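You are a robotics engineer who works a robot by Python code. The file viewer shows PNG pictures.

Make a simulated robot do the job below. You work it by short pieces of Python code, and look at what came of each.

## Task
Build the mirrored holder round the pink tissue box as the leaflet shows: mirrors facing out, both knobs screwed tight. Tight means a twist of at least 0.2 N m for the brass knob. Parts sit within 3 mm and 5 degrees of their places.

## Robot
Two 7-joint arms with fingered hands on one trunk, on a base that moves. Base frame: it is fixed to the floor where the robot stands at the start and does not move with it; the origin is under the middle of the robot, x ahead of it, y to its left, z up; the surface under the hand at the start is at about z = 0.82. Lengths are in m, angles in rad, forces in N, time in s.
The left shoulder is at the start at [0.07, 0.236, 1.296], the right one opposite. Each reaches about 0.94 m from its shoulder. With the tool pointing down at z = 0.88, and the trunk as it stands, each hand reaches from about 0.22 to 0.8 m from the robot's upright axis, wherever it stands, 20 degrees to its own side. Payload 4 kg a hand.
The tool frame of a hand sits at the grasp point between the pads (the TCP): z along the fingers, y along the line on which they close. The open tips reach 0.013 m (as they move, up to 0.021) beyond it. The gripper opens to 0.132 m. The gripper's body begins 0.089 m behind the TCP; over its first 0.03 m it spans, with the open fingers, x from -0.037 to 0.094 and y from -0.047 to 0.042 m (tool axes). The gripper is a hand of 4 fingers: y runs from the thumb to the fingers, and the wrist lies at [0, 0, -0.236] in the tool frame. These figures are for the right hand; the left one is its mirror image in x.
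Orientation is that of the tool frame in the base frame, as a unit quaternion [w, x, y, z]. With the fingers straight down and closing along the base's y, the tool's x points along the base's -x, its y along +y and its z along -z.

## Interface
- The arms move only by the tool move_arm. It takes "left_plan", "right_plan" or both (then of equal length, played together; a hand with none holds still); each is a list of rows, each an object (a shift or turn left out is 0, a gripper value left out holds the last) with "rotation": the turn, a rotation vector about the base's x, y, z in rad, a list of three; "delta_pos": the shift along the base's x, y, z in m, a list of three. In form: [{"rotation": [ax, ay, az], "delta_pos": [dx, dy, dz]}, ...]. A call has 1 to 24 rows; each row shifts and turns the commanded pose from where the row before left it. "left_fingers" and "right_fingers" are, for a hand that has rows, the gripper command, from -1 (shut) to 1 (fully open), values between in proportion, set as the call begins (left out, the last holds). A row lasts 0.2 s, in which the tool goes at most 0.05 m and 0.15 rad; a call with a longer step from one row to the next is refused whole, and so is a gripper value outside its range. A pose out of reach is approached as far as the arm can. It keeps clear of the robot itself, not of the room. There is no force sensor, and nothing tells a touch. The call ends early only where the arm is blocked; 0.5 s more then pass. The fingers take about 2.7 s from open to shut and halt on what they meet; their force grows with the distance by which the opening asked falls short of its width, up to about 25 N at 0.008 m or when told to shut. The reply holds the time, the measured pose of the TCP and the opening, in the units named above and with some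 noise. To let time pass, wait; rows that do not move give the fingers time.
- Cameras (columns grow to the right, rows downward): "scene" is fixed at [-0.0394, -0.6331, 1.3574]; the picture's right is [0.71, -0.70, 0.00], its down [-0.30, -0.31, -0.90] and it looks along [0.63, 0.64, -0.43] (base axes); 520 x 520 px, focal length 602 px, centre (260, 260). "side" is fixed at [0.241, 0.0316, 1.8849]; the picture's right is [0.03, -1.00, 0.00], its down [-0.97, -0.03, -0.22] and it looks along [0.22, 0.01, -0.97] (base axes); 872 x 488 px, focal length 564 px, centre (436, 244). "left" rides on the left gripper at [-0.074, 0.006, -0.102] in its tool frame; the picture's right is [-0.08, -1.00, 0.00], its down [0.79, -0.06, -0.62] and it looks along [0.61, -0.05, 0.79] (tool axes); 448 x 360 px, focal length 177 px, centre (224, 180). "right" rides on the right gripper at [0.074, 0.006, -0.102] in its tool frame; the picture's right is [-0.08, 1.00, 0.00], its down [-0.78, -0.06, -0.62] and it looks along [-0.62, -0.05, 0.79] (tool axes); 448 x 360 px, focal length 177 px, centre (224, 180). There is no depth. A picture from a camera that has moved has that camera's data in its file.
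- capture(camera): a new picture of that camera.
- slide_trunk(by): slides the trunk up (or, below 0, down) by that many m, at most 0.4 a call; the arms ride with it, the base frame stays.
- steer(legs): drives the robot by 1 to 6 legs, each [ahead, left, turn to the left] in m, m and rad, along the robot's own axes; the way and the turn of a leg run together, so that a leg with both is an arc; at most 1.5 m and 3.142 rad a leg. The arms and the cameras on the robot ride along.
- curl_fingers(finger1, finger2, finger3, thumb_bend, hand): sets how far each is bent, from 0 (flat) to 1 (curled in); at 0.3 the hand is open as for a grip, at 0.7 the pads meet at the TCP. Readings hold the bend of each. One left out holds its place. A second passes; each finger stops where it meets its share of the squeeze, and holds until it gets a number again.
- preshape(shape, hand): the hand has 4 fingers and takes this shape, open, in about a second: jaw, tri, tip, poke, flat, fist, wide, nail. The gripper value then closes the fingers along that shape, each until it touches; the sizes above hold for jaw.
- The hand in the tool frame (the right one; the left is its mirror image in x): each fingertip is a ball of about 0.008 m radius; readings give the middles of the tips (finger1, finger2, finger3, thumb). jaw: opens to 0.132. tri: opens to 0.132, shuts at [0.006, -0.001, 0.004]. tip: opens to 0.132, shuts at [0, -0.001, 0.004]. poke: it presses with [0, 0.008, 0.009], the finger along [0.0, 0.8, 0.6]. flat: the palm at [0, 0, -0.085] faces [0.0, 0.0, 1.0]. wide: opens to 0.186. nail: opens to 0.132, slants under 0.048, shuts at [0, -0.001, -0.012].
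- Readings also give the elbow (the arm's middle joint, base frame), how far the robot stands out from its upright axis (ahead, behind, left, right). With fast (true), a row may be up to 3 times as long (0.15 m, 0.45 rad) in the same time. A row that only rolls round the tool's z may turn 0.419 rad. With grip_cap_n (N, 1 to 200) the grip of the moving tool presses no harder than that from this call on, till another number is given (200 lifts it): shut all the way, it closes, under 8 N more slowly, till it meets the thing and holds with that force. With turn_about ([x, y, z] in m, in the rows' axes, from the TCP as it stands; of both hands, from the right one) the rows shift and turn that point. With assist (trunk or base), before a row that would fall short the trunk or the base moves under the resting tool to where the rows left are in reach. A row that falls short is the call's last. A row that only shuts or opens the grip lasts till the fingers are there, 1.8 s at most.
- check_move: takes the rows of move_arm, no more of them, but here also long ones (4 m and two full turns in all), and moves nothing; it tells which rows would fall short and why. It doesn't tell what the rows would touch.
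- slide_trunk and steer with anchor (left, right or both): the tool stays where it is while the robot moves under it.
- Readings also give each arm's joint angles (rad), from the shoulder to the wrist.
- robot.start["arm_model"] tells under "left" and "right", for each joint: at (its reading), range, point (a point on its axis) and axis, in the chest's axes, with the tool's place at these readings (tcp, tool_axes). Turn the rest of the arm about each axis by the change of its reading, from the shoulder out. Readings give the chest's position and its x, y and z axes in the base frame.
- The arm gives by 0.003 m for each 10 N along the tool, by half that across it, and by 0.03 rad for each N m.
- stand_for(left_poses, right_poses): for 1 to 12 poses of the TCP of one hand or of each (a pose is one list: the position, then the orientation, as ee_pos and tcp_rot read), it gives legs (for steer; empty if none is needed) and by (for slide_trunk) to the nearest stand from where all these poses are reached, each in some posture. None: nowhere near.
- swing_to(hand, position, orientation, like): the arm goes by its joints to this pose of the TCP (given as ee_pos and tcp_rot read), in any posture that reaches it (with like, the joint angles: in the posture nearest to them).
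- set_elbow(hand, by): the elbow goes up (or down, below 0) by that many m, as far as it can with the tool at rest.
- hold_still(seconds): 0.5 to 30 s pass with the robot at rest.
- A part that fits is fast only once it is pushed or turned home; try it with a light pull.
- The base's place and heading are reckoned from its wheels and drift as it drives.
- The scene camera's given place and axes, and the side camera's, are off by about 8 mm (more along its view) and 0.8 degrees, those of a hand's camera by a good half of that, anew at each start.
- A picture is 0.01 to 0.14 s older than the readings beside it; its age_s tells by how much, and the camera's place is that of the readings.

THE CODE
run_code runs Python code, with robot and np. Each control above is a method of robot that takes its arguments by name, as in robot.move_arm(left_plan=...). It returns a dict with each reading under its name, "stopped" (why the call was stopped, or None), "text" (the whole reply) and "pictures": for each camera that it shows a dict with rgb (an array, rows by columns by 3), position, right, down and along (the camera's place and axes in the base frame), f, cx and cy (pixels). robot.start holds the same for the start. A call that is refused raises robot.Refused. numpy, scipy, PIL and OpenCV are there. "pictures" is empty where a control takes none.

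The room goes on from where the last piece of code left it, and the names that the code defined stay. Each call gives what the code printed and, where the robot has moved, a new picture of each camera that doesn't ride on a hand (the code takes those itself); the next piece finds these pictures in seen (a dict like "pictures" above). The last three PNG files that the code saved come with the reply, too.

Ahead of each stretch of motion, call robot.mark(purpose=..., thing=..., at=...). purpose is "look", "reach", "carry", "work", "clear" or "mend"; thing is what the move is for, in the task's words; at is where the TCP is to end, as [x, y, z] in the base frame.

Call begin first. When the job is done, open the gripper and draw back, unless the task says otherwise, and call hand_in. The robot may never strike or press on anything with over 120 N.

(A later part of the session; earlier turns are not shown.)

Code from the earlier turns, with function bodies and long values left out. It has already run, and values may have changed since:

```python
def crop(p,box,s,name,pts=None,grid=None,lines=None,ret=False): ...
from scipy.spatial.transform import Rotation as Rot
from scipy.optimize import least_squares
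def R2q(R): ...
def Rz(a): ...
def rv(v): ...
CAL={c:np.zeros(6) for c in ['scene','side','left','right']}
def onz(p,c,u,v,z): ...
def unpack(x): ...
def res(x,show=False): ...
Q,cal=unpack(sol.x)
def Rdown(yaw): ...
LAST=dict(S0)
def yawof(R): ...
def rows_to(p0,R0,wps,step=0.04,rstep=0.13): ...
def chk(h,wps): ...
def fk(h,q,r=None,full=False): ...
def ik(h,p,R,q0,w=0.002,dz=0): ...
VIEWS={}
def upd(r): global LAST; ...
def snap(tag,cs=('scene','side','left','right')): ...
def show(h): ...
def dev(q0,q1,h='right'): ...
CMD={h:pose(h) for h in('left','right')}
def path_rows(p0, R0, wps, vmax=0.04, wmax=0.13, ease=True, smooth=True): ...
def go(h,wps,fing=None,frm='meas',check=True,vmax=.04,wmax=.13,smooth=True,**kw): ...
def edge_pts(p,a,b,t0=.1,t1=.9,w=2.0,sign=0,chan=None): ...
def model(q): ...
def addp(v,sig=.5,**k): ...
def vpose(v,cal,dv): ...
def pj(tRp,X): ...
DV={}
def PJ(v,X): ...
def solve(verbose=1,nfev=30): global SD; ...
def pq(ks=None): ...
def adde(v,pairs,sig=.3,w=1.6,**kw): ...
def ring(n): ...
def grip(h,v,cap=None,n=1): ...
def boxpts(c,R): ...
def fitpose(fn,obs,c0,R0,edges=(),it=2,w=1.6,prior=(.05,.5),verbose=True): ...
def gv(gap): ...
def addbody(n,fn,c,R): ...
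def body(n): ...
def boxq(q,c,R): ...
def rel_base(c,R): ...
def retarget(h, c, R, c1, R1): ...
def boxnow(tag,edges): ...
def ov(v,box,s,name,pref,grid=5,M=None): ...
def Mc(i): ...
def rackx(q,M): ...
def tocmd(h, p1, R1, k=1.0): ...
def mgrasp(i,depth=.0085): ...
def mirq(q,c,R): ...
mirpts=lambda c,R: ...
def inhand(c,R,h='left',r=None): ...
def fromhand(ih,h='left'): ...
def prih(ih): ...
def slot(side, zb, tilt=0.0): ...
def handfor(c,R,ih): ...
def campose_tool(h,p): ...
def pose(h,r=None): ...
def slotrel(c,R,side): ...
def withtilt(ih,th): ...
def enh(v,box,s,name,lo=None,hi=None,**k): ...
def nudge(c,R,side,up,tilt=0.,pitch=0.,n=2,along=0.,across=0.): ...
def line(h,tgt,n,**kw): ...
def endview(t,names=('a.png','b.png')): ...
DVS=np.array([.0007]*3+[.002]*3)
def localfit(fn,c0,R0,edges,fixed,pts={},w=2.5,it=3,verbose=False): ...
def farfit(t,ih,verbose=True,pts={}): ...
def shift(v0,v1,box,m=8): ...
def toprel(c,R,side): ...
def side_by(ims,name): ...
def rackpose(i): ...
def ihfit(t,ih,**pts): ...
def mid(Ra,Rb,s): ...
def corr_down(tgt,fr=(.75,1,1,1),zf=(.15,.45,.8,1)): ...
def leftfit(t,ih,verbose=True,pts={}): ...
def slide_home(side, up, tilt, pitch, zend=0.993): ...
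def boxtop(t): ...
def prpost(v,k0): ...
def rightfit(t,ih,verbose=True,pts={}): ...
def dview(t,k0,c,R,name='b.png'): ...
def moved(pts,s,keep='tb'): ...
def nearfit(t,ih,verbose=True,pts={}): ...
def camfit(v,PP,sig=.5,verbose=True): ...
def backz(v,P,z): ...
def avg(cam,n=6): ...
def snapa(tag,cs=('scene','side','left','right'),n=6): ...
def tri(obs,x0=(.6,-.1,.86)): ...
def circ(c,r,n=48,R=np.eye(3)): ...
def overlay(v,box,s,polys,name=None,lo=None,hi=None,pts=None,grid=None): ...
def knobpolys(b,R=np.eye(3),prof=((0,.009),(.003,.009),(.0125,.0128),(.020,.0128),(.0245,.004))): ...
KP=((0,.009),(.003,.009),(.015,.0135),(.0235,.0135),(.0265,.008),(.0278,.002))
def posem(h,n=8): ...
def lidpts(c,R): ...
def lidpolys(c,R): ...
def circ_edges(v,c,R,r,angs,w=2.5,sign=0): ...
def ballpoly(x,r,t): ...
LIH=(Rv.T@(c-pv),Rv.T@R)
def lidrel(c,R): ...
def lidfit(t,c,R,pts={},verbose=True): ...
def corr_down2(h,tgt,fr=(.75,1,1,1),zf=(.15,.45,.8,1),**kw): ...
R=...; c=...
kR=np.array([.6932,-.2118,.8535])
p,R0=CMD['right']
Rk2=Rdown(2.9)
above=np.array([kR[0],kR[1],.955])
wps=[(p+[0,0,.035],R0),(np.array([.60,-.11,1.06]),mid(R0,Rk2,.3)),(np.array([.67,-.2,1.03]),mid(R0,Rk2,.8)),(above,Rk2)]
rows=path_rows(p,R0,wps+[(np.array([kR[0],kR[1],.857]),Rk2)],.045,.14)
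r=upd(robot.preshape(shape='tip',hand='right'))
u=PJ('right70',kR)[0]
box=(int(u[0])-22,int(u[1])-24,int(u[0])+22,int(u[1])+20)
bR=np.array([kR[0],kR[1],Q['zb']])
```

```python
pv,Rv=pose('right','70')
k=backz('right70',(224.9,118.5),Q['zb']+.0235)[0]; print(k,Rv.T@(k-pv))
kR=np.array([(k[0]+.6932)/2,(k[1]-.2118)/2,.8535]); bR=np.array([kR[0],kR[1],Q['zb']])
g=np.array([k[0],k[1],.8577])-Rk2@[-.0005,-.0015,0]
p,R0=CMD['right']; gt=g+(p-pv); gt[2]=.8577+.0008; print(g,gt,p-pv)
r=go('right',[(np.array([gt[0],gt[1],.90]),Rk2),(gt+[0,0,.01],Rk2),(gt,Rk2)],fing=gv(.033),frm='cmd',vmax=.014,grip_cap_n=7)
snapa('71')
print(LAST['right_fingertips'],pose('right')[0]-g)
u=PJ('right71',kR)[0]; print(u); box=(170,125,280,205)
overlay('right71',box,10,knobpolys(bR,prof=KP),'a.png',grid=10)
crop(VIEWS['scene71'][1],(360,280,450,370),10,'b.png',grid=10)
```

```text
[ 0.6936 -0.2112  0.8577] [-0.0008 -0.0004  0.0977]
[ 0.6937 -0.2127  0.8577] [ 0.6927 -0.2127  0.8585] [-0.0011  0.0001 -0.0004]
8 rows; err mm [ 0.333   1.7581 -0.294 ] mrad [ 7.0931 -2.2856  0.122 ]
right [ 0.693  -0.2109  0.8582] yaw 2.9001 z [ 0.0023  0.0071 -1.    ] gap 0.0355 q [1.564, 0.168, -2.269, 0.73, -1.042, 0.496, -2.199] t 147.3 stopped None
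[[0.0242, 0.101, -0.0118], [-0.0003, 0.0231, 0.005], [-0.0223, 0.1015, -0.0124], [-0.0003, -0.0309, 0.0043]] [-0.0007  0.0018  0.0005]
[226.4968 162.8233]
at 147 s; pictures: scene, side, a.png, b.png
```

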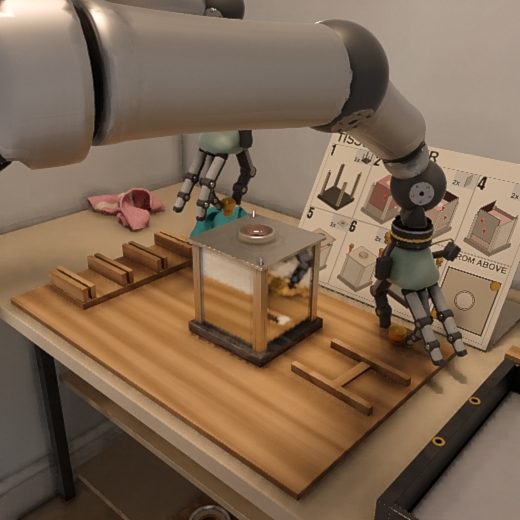

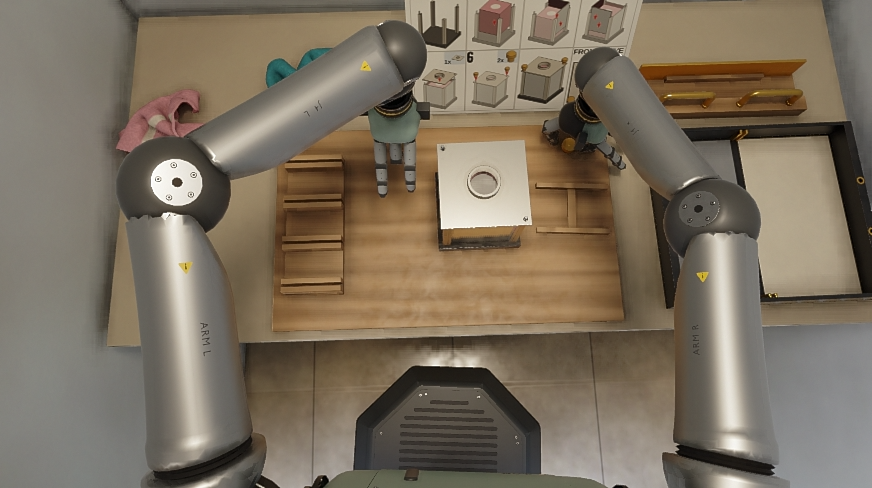

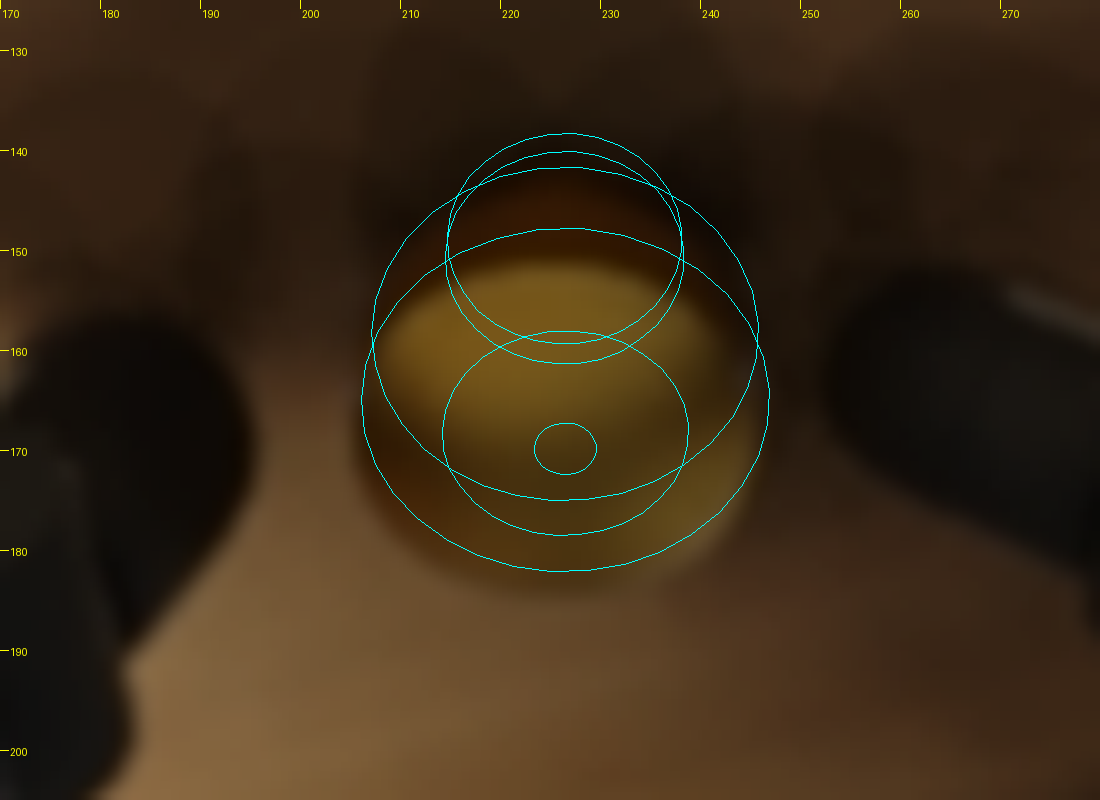

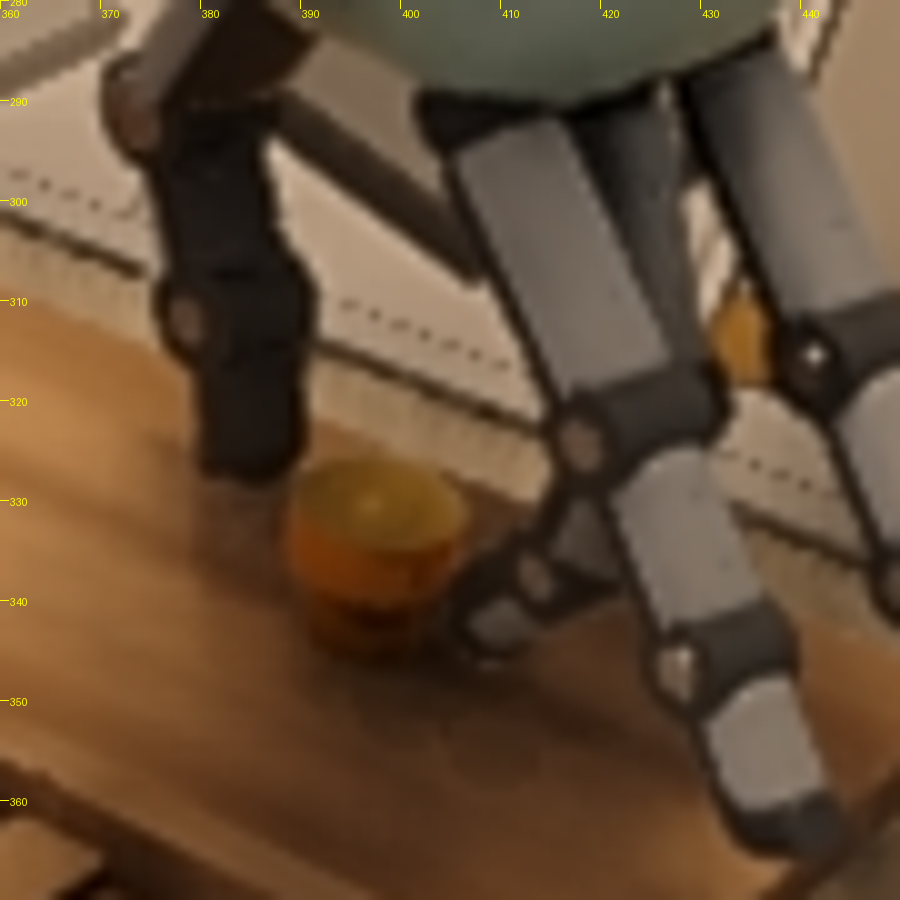

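```python
r=grip('right',-1,7)
snapa('72')
side_by([enh('right71',(180,130,270,200),7,None,lo=0,hi=130,grid=10,ret=True),enh('right72',(180,130,270,200),7,None,lo=0,hi=130,grid=10,ret=True)],'a.png')
side_by([crop(VIEWS['scene71'][1],(375,305,425,355),12,None,grid=10,ret=True),crop(VIEWS['scene72'][1],(375,305,425,355),12,None,grid=10,ret=True)],'b.png')
```

```text
right [ 0.6933 -0.2123  0.8576] yaw 2.9018 z [ 0.0038  0.0052 -1.    ] gap 0.0245 q [1.566, 0.173, -2.265, 0.742, -1.044, 0.489, -2.196] t 149.5 stopped None
[0.22, 0.65, 0.22, 0.61] [[0.0233, 0.0832, 0.0023], [0.0002, 0.0171, 0.0045], [-0.0231, 0.0831, 0.0019], [-0.0004, -0.0228, 0.0033]]
at 150 s; pictures: scene, side, a.png, b.png
```

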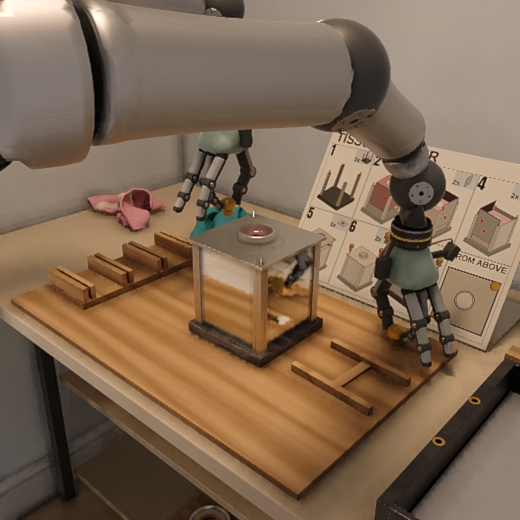

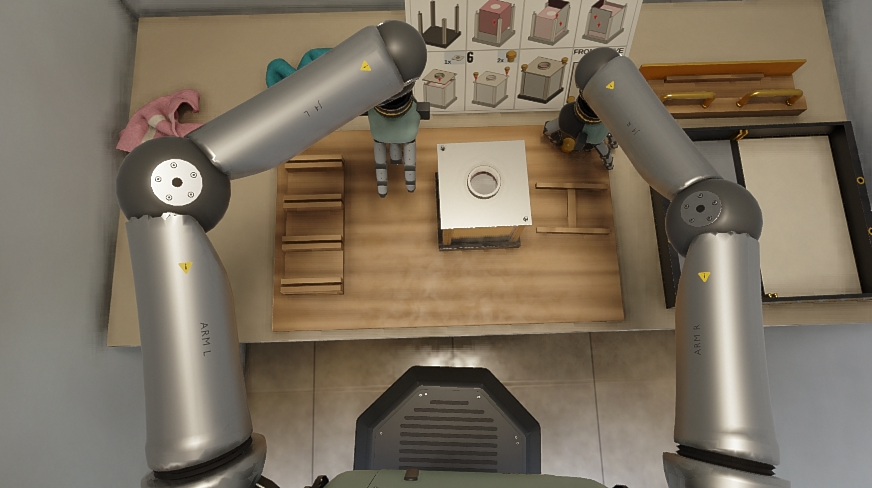

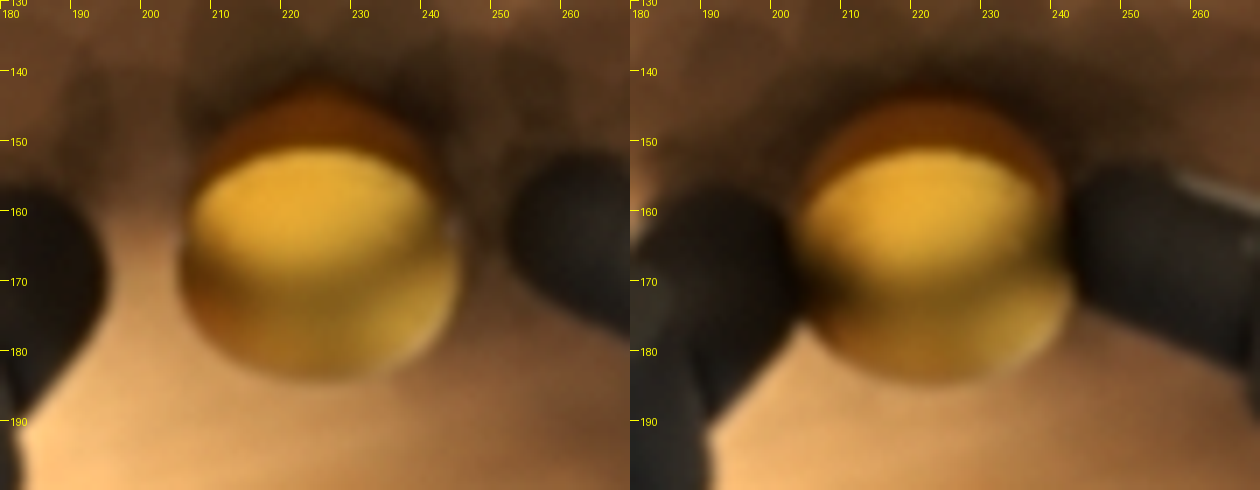

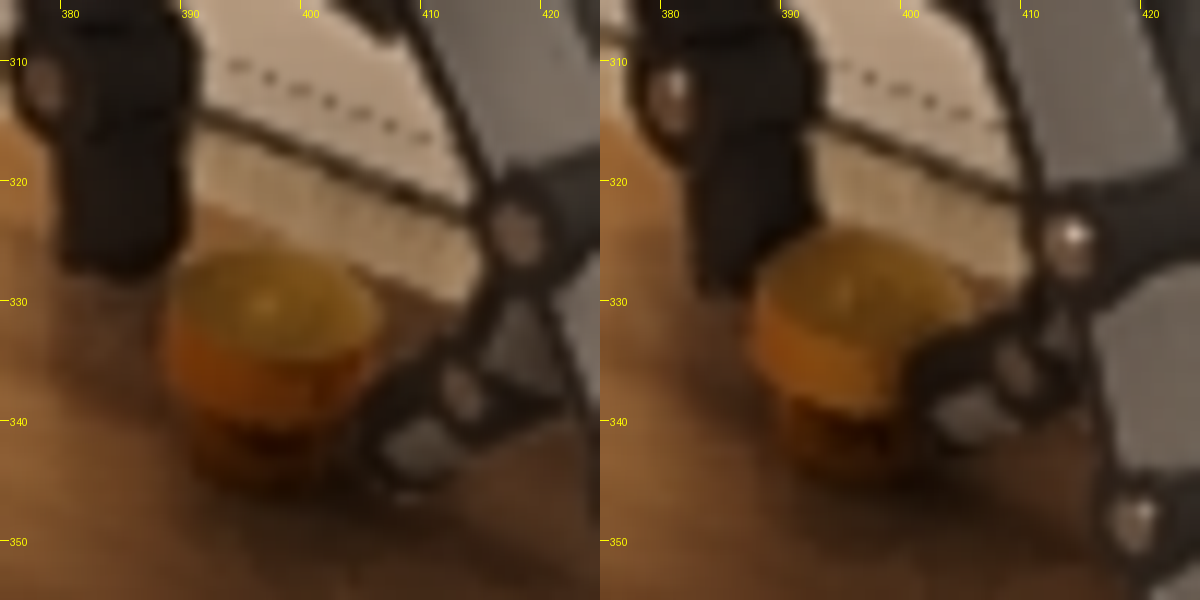

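```python
MM=model(Q); SNR=MM['stNR']+[-.0002,.0002,0]; SFL=MM['stFL']+[-.0002,.0002,0]; print(SNR,SFL)
KR=np.array([-.0005,-.0029,.0235])
Rs=Rdown(3.95)
p,R0=CMD['right']; t=SNR+[0,0,.021]-Rs@KR
wps=[(p+[0,0,.035],R0),(np.array([.672,-.21,.97]),mid(R0,Rs,.2)),(np.array([.59,-.18,1.055]),mid(R0,Rs,.6)),(np.array([t[0]+.012,t[1]-.012,1.07]),Rs),(t+[0,0,.01],Rs),(t,Rs)]
rows=path_rows(p,R0,wps,.04,.14); print(len(rows),t)
print(robot.check_move(right_plan=rows)['text'])
print(LAST['text'][-600:])
```

```text
[ 0.4986 -0.1013  1.0082] [0.6188 0.0381 1.0082]
11 [ 0.5011 -0.1029  1.0527]
every row is in reach
right fingertips at the last pose, as now bent (base frame): [[0.577, -0.142, 1.049], [0.513, -0.113, 1.047], [0.545, -0.175, 1.049], [0.484, -0.085, 1.049]]
pe: tip
right_bend: [0.22, 0.65, 0.22, 0.61]
right_fingertips: [[0.0233, 0.0832, 0.0023], [0.0002, 0.0171, 0.0045], [-0.0231, 0.0831, 0.0019], [-0.0004, -0.0228, 0.0033]]
right_joint angles: [1.566, 0.173, -2.265, 0.742, -1.044, 0.489, -2.196]
right_elbow: [0.4136, -0.2694, 1.2715]
right joints allow a turn about the tool's z of: [5.76, -1.047]
trunk travel left (down, up): [-0.775, 0.165]
robot x, y, heading: [-0.0011, -0.0025, 0.004]
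stands out: [0.791, 0.288, 0.376, 0.354]
chest position: [0.0063, -0.0014, 1.2954]
chest axes: [[1.0, 0.0, -0.0049], [0.0, 1.0, 0.0002], [0.0049, -0.0002, 1.0]]
at 150 s; pictures: scene, side
```

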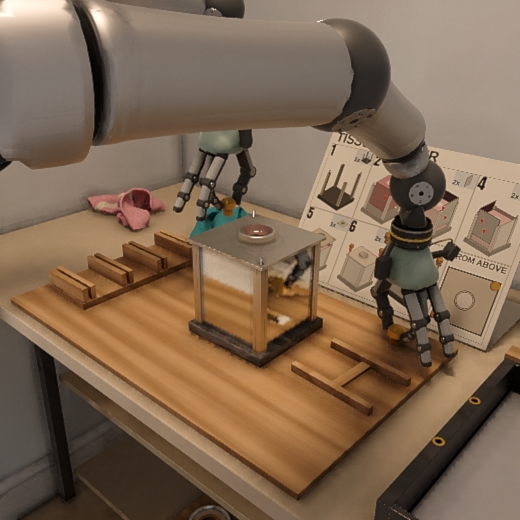

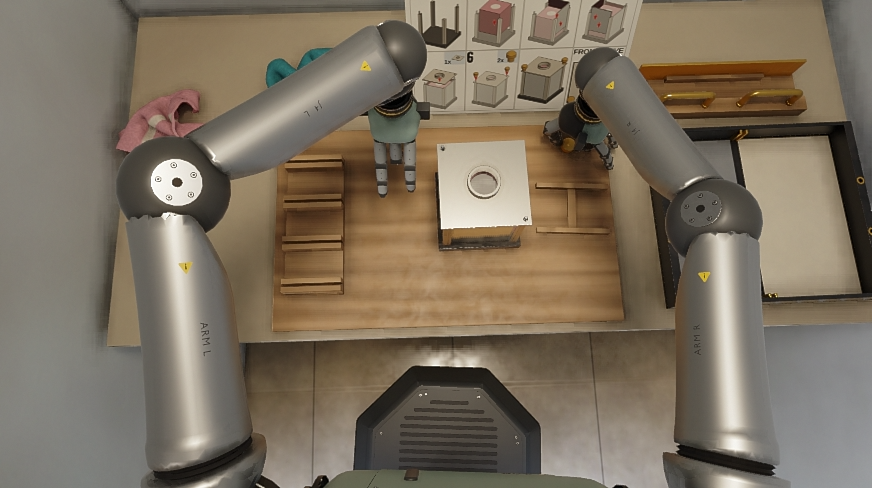

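```python
robot.mark(purpose='carry',thing='right brass knob',at=(t-[0,0,.023]).tolist())
r=go('right',wps,frm='cmd',vmax=.04,wmax=.14,grip_cap_n=10)
snapa('73')
print(LAST['right_fingertips'],LAST["right joints allow a turn about the tool's z of"])
pv,Rv=pose('right','73'); foot=pv+Rv@KR; print(foot-SNR)
cL=np.array([.5588,-.0322,.9977]); RL=Rz(Q['aya']+.002)
overlay('right73',(120,40,330,230),6,knobpolys(foot,prof=KP)+lidpolys(cL,RL)+[circ(SNR,.0025,n=16)],'a.png',grid=10)
side_by([crop(VIEWS['scene73'][1],(236,215,286,275),14,None,grid=5,ret=True),overlay('scene73',(236,215,286,275),14,knobpolys(foot,prof=KP)+[circ(SNR,.0025,n=16)])],'b.png')
side_by([enh('right73',(195,115,255,195),11,None,lo=0,hi=170,grid=5,ret=True),enh('right72',(195,115,255,195),11,None,lo=0,hi=130,grid=5,ret=True)],'c.png')
```

```text
11 rows; err mm [-0.2536  2.4245 -0.9423] mrad [5.3437 3.8214 5.1602]
right [ 0.5008 -0.1005  1.0517] yaw -2.328 z [-0.0038  0.0053 -1.    ] gap 0.0245 q [2.101, 0.401, -2.051, 1.878, -1.173, 0.386, -2.517] t 152.9 stopped None
[[0.0234, 0.0777, 0.0035], [0.0002, 0.0166, 0.0063], [-0.0232, 0.0778, 0.0031], [-0.0004, -0.0228, 0.0033]] [5.585, -0.524]
[-0.0004  0.0025  0.0201]
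at 153 s; pictures: scene, side, a.png, b.png, c.png
```

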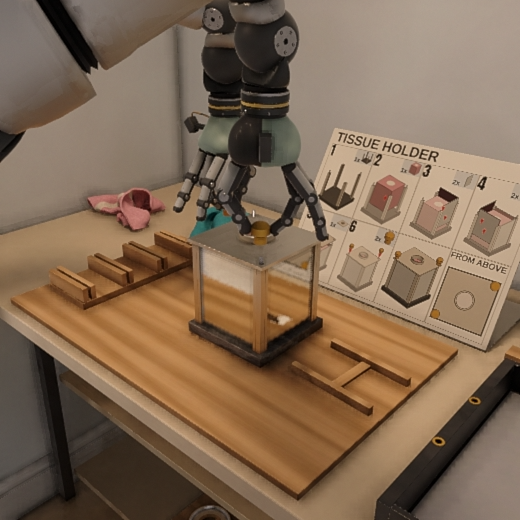

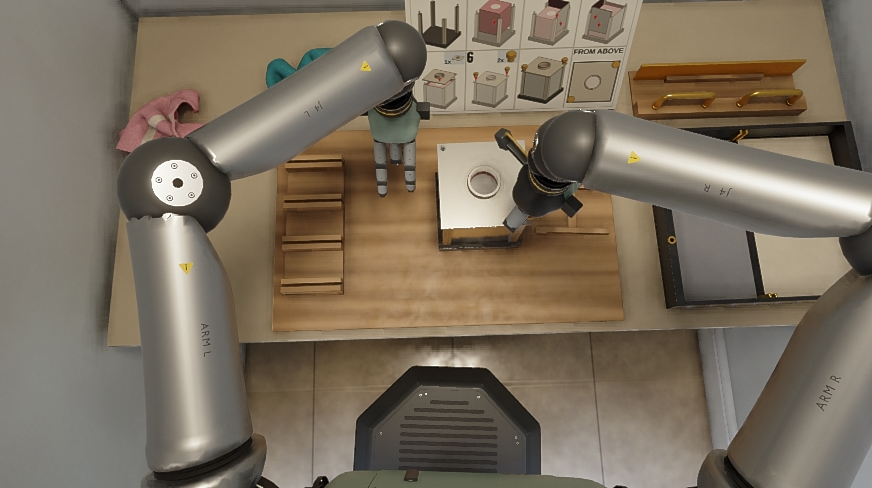

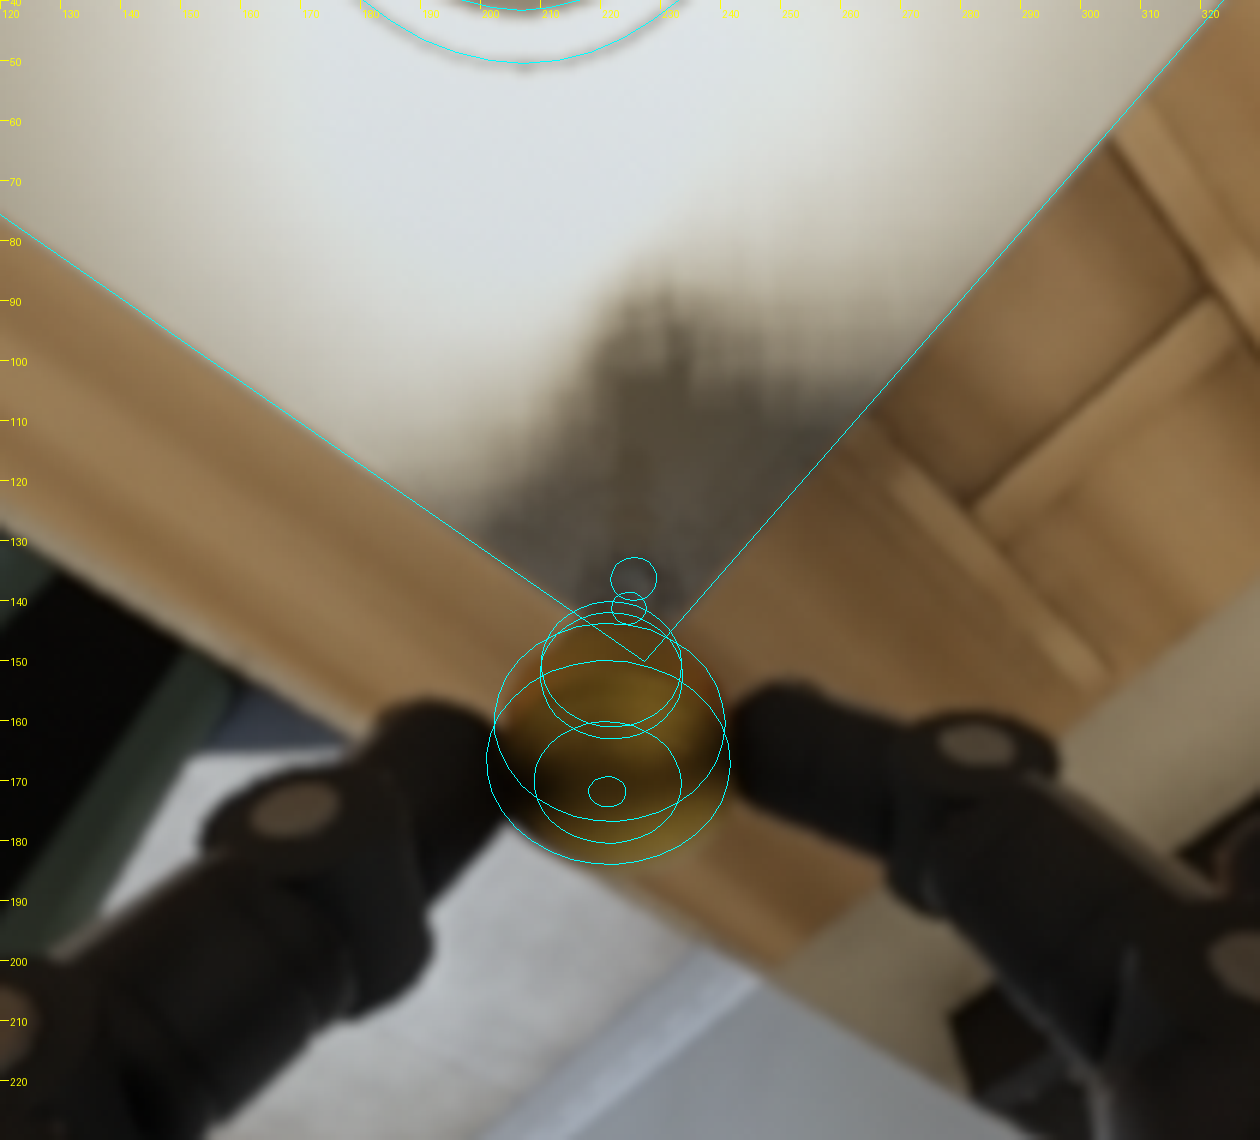

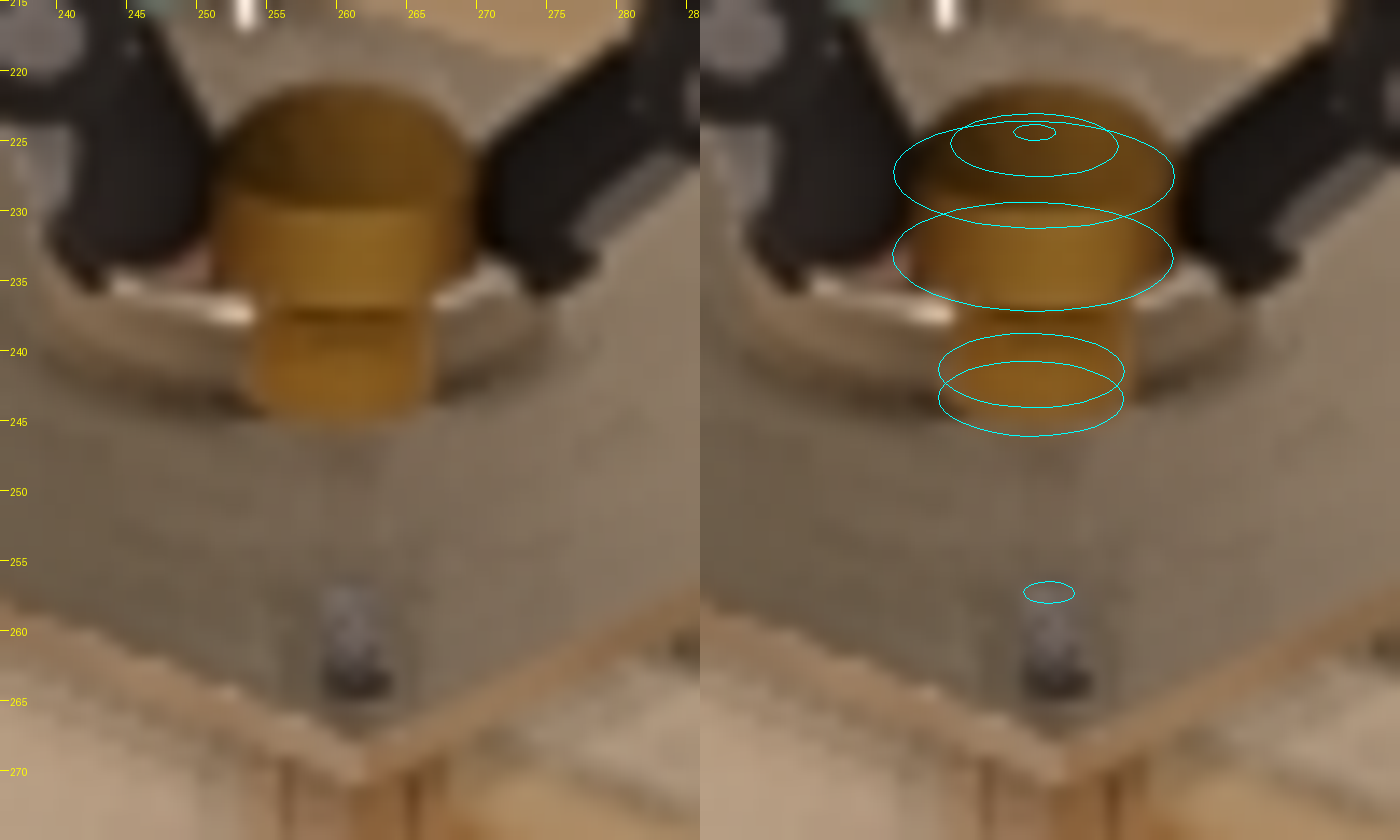

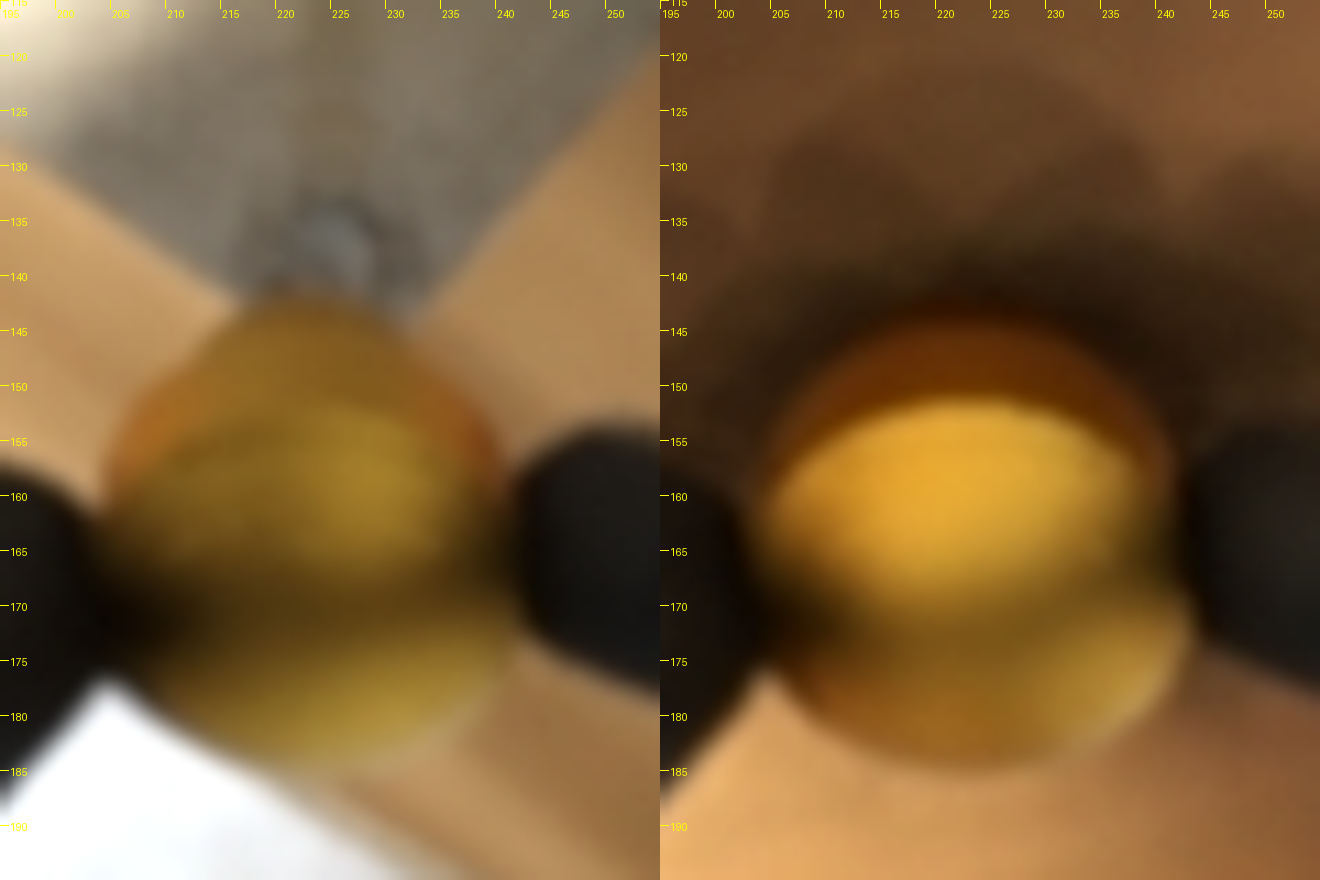

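```python
KP=((0,.0088),(.014,.0088),(.014,.013),(.0245,.013),(.029,.008),(.031,.001))
def ext(v,c,R,z,r,d):
    U=PJ(v,circ(c+R[:,2]*z,r,n=180,R=R))
    return {'l':U[:,0].min(),'r':U[:,0].max(),'t':U[:,1].min(),'b':U[:,1].max()}[d]
def knobfit(F,c0,shape=None,tiltsd=.03,verbose=True):
    global KS
    s0=np.array(KS if shape is None else shape)
    def res(x):
        R=rv([x[3],x[4],0]); zn,zh,rn,rh=s0+x[5:9]; C={'foot':(0,rn),'hb':(zn,rh),'ht':(zh,rh)}
        return np.r_[[(ext(v,c0+x[:3],R,*C[k],d)-val)/.35 for v,k,d,val in F],x[:3]/.004,x[3:5]/tiltsd,x[5:9]/.0004]
    s=least_squares(res,np.zeros(9),x_scale=.01,diff_step=None); x=s.x
    if verbose: print('res',(res(x)[:len(F)]*.35).round(1),'tilt',x[3:5].round(3),'shape',(s0+x[5:9]).round(4),'sd',(1e3*np.sqrt(np.diag(np.linalg.inv(s.jac.T@s.jac)))[:5]).round(2))
    return c0+x[:3],rv([x[3],x[4],0])
KS=[.014,.0245,.0088,.013]
# lid as it lies, from the fixed cameras
cL,RL=localfit(lidpts,cL,RL,{'scene70':['LtNL LtNR .1 .9','LtNR LtFR .1 .9','LtFR LtFL .1 .9','LtNL LtFL .05 .35'],'side70':['LtNL LtFL .1 .9','LtNL LtNR .1 .9','LtNR LtFR .1 .9','LtFL LtFR .1 .9']},{}); print(cL,Rot.from_matrix(RL).as_rotvec())
def anchor(v,edges,pts={}):
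    ML={**model(Q),**lidpts(cL,RLf)}; DV[v]=np.zeros(6)
    for it in range(3):
        E=[]
        for e in edges:
            e=e.split(); P=edge_pts(VIEWS[v][1],*PJ(v,[ML[e[0]],ML[e[1]]]),float(e[2]),float(e[3]),w=3 if it==0 else 1.6)
            if len(P): E.append((e[0],e[1],P))
        def res(x):
            C=vpose(v,CAL,{v:x}); r=[x/DVS/1.3]
            for a,b,P in E:
                A,B=pj(C,[ML[a],ML[b]]); d=(B-A)/np.linalg.norm(B-A); r.append((P-A)@np.array([-d[1],d[0]])/.4)
            for k,u in pts.items(): r.append((pj(C,[ML[k]])[0]-np.array(u))/.4)
            return np.concatenate(r)
        s=least_squares(res,DV[v],x_scale=.01,loss='soft_l1'); DV[v]=s.x
    print(v,'dv',s.x,(res(s.x)[6:]*.4).round(1))
RLf=Rz(Rot.from_matrix(RL).as_rotvec()[2])
anchor('right73',['LtNR LtNL .15 .8','LtNR LtFR .15 .8'])
print('hole',PJ('right73',lidpts(cL,RLf)['LhNR']),'stud',PJ('right73',[SNR,SNR-[0,0,.01]]))
F=[('right73','ht','t',152.3),('right73','ht','b',185.3),('right73','hb','l',204.3),('right73','hb','r',241.3),('right73','foot','t',141.7),
   ('scene73','ht','b',229.8),('scene73','hb','b',237.0),('scene73','foot','b',245.5),('scene73','hb','l',251.0),('scene73','hb','r',269.9),('scene73','foot','l',253.7),('scene73','foot','r',266.8)]
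fo,Rf=knobfit(F,foot); print('foot-stud',1e3*(fo-SNR))
```

```text
[ 0.5585 -0.0325  0.9985] [-0.0021  0.0063  0.0762]
right73 dv [-0.0005 -0.0005  0.0003 -0.0005 -0.     -0.0015] [ 0.3  0.   0.   0.1  0.  -0.3  0.1 -0.1  0.1  0.  -0.1]
hole [[225.6635 136.503 ]] stud [[224.7846 140.4727]
 [224.8276 135.6602]]
res [ 0.   0.   0.1 -0.  -0.1 -0.   0.   0.  -0.2  0.1  0.1 -0.1] tilt [-0.009  0.011] shape [0.014  0.0244 0.0088 0.0129] sd [ 0.31  0.32  0.32 17.69 16.76]
foot-stud [-0.6006  1.145  21.3456]
at 153 s; pictures: none, as the robot has not moved
```

```python
SNR=SNR+[.00015,-.00015,0]
p,R0=CMD['right']; d=SNR-fo+[0,0,.0030]
r=corr_down2('right',(p+d,rv([-.003,-.003,0])@R0))
snapa('74')
anchor('right74',['LtNR LtNL .2 .8','LtNR LtFR .2 .8'])
f0=SNR+[0,0,.003]
side_by([crop(VIEWS['scene74'][1],(243,228,279,272),18,None,grid=2,ret=True),overlay('scene74',(243,228,279,272),18,knobpolys(f0,prof=KP)+[circ(SNR,.0025,n=16)])],'a.png')
side_by([enh('right74',(195,125,255,195),11,None,lo=0,hi=170,grid=5,ret=True),overlay('right74',(195,125,255,195),11,knobpolys(f0,prof=KP),lo=0,hi=170)],'b.png')
Fr=[f for f in F if f[0]=='right73']
fo,Rf=knobfit([('right74',)+f[1:] for f in Fr]+[('scene74',k,dd,ext('scene74',f0,np.eye(3),*{'foot':(0,.0088),'hb':(.014,.013),'ht':(.0245,.013)}[k],dd)) for k,dd in(('ht','b'),('foot','b'))],f0,tiltsd=.005); print('foot-stud (height assumed)',1e3*(fo-SNR))
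```

```text
move mm [  0.7506  -1.295  -18.3456] mrad [-3. -3. -0.]
right [ 0.5025 -0.1027  1.0335] yaw -2.3288 z [-0.0024  0.0054 -1.    ] gap 0.0245 q [2.066, 0.401, -2.068, 1.876, -1.154, 0.347, -2.519] t 153.9 stopped None
right74 dv [-0.0006  0.0004  0.0001 -0.0003  0.0003 -0.0005] [ 0.2  0.2  0.1  0.1 -0.1 -0.4 -0.1 -0.   0.1  0.  -0. ]
res [ 0.1  0.  -0.   0.  -0.1  0.1 -0. ] tilt [-0.001  0.001] shape [0.014  0.0244 0.0086 0.013 ] sd [0.23 0.21 0.37 4.9  4.88]
foot-stud (height assumed) [0.9498 0.0727 2.6298]
at 154 s; pictures: scene, side, a.png, b.png
```

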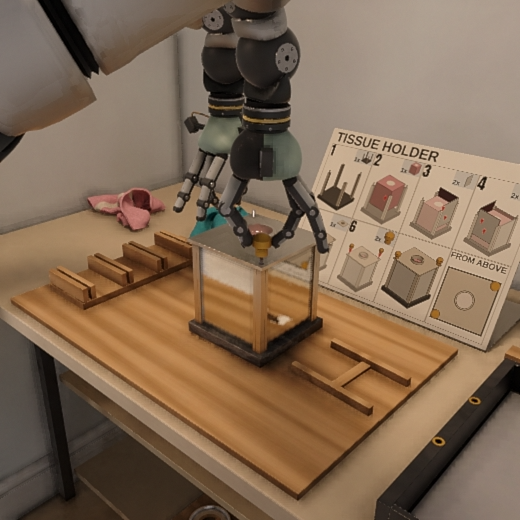

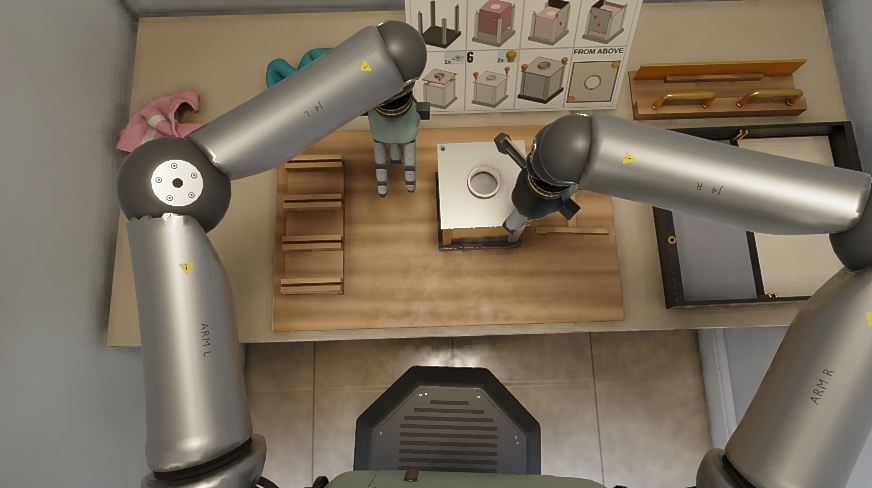

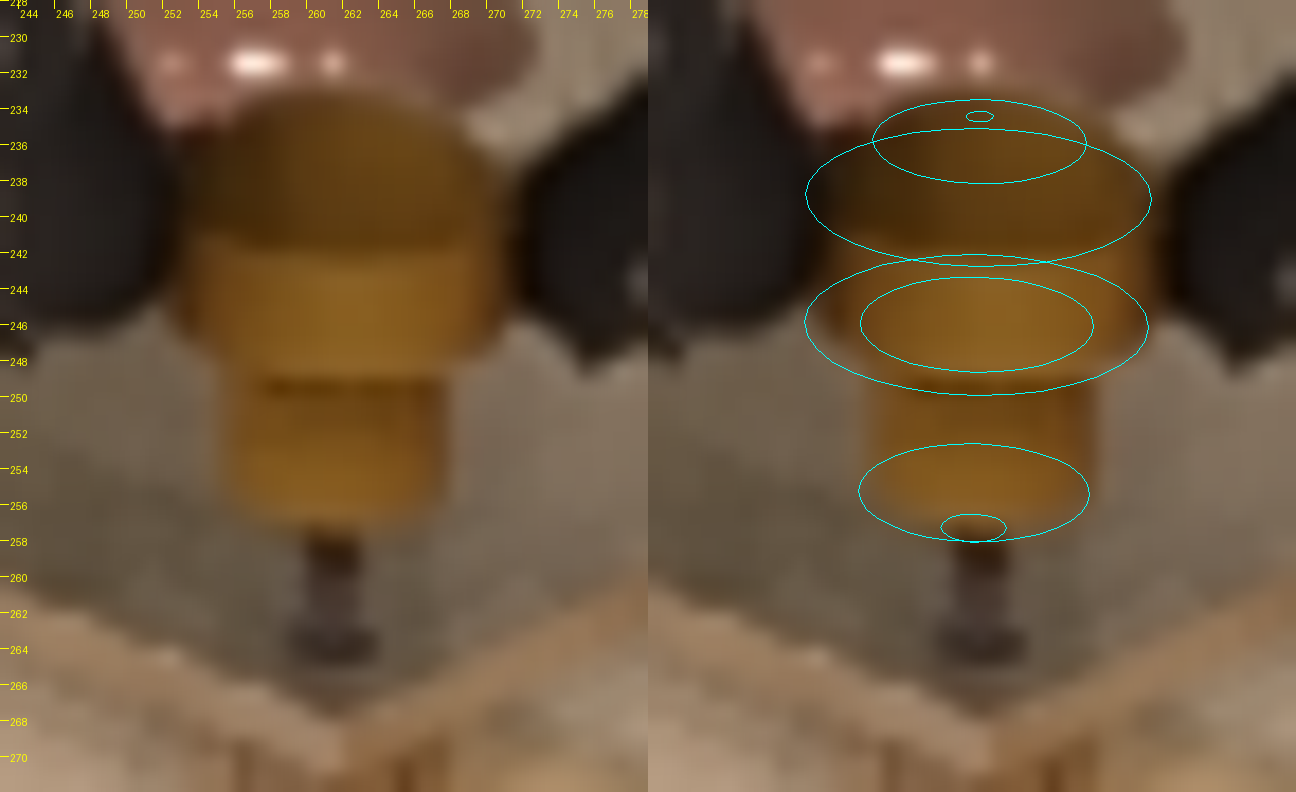

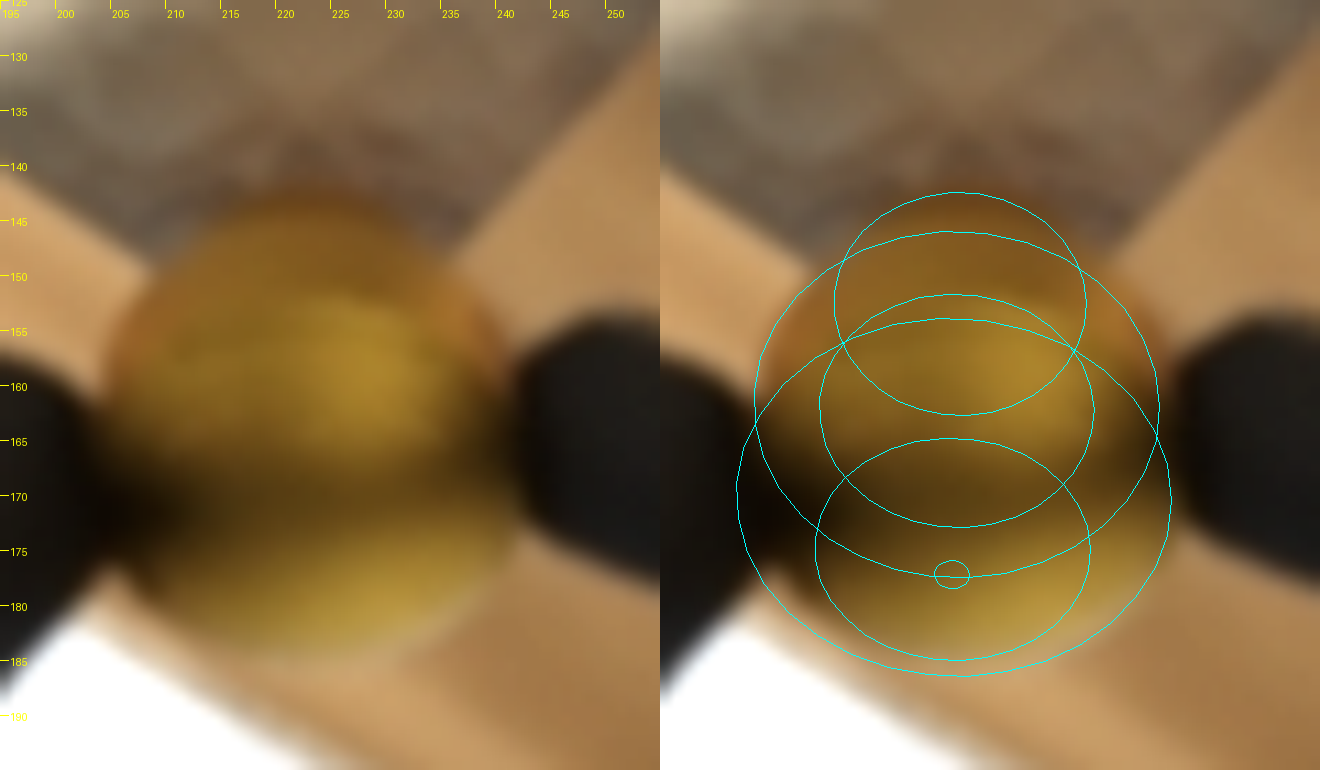

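```python
F74=[('right74',)+f[1:] for f in Fr]+[('scene74','ht','b',241.9),('scene74','hb','b',249.0),('scene74','foot','b',257.4),('scene74','hb','l',252.1),('scene74','hb','r',271.2),('scene74','foot','l',255.0),('scene74','foot','r',267.9)]
fo,Rf=knobfit(F74,f0); print('foot-stud',1e3*(fo-SNR),'foot-hole',1e3*(fo-lidpts(cL,RLf)['LhNR']))
pv,Rv=pose('right','74'); print('in hand',Rv.T@(fo-pv-DV['right74'][:3]))
pv,Rv=pose('right','73'); print('in hand 73',Rv.T@(knobfit(F,foot,verbose=False)[0]-pv-DV['right73'][:3]))
# where the stud stood in the hole, seen from the right camera when the lid went on
t_,R_,_=vpose('right68',CAL,DV); cc,RR=fromhand(LIH,'right') if False else (None,None)
pv,Rv=pose('right','68'); c68=pv+Rv@LIH[0]; R68=Rv@LIH[1]; h68=lidpts(c68,R68)['LhNR']
print(PJ('right68',h68),1e3*(backz('right68',(345.2,24.8),h68[2]+.0005)[0]-h68))
pv,Rv=pose('right','69'); c69=pv+Rv@LIH[0]; R69=Rv@LIH[1]; h69=lidpts(c69,R69)['LhNR']
print(PJ('right69',h69),1e3*(backz('right69',(358,22),h69[2]+.010)[0]-h69), 'model stud - hole',1e3*(SNR-lidpts(cL,RLf)['LhNR']))
```

```text
res [-0.   0.2 -0.1 -0.1 -0.1  0.1  0.1 -0.   0.2  0.   0.1 -0. ] tilt [-0.007  0.017] shape [0.0141 0.0244 0.0087 0.0129] sd [ 0.31  0.32  0.32 17.72 16.78]
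foot-stud [1.0086 0.2834 3.5067] foot-hole [ 1.1511  1.1479 13.1901]
in hand [-0.0006 -0.0022  0.0219]
in hand 73 [-0.001  -0.0021  0.0226]
[[346.1059  23.9908]] [0.609  0.2875 0.5   ]
[[346.1059  23.9908]] [ 0.5462 -0.0206 10.    ] model stud - hole [0.1425 0.8645 9.6834]
at 154 s; pictures: none, as the robot has not moved
```

```python
p,R0=CMD['right']
r=corr_down2('right',(p+[-.0008,-.0006,-.0062],R0),fr=(.9,1,1,1),zf=(.22,.5,.8,1))
snapa('75')
anchor('right75',['LtNR LtNL .2 .8','LtNR LtFR .2 .8'])
print('scene shift of knob px',shift('scene74','scene75',(256,236,267,254)),'fingers',shift('scene74','scene75',(274,222,292,244)))
print('err',pose('right')[0]-CMD['right'][0],LAST['right_fingertips'])
side_by([crop(VIEWS['scene74'][1],(243,228,279,272),18,None,grid=2,ret=True),crop(VIEWS['scene75'][1],(243,228,279,272),18,None,grid=2,ret=True)],'a.png')
side_by([enh('right74',(195,125,255,195),11,None,lo=0,hi=170,grid=5,ret=True),enh('right75',(195,125,255,195),11,None,lo=0,hi=170,grid=5,ret=True)],'b.png')
```

```text
move mm [-0.8 -0.6 -6.2] mrad [0. 0. 0.]
right [ 0.4999 -0.1026  1.0276] yaw -2.3291 z [-0.002   0.0057 -1.    ] gap 0.0245 q [2.056, 0.403, -2.072, 1.881, -1.147, 0.333, -2.517] t 155.0 stopped None
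right75 dv [ 0.001  -0.0003 -0.0002 -0.001  -0.0002 -0.002 ] [ 0.1  0.1  0.2  0.1 -0.2 -0.5 -0.2  0.   0.1  0. ]
scene shift of knob px [-0.2292  4.8565] fingers [-0.1951  4.8644]
err [-0.0011  0.0022 -0.0005] [[0.0234, 0.0777, 0.0035], [0.0002, 0.0166, 0.0063], [-0.0232, 0.0778, 0.0031], [-0.0004, -0.0228, 0.0033]]
at 155 s; pictures: scene, side, a.png, b.png
```

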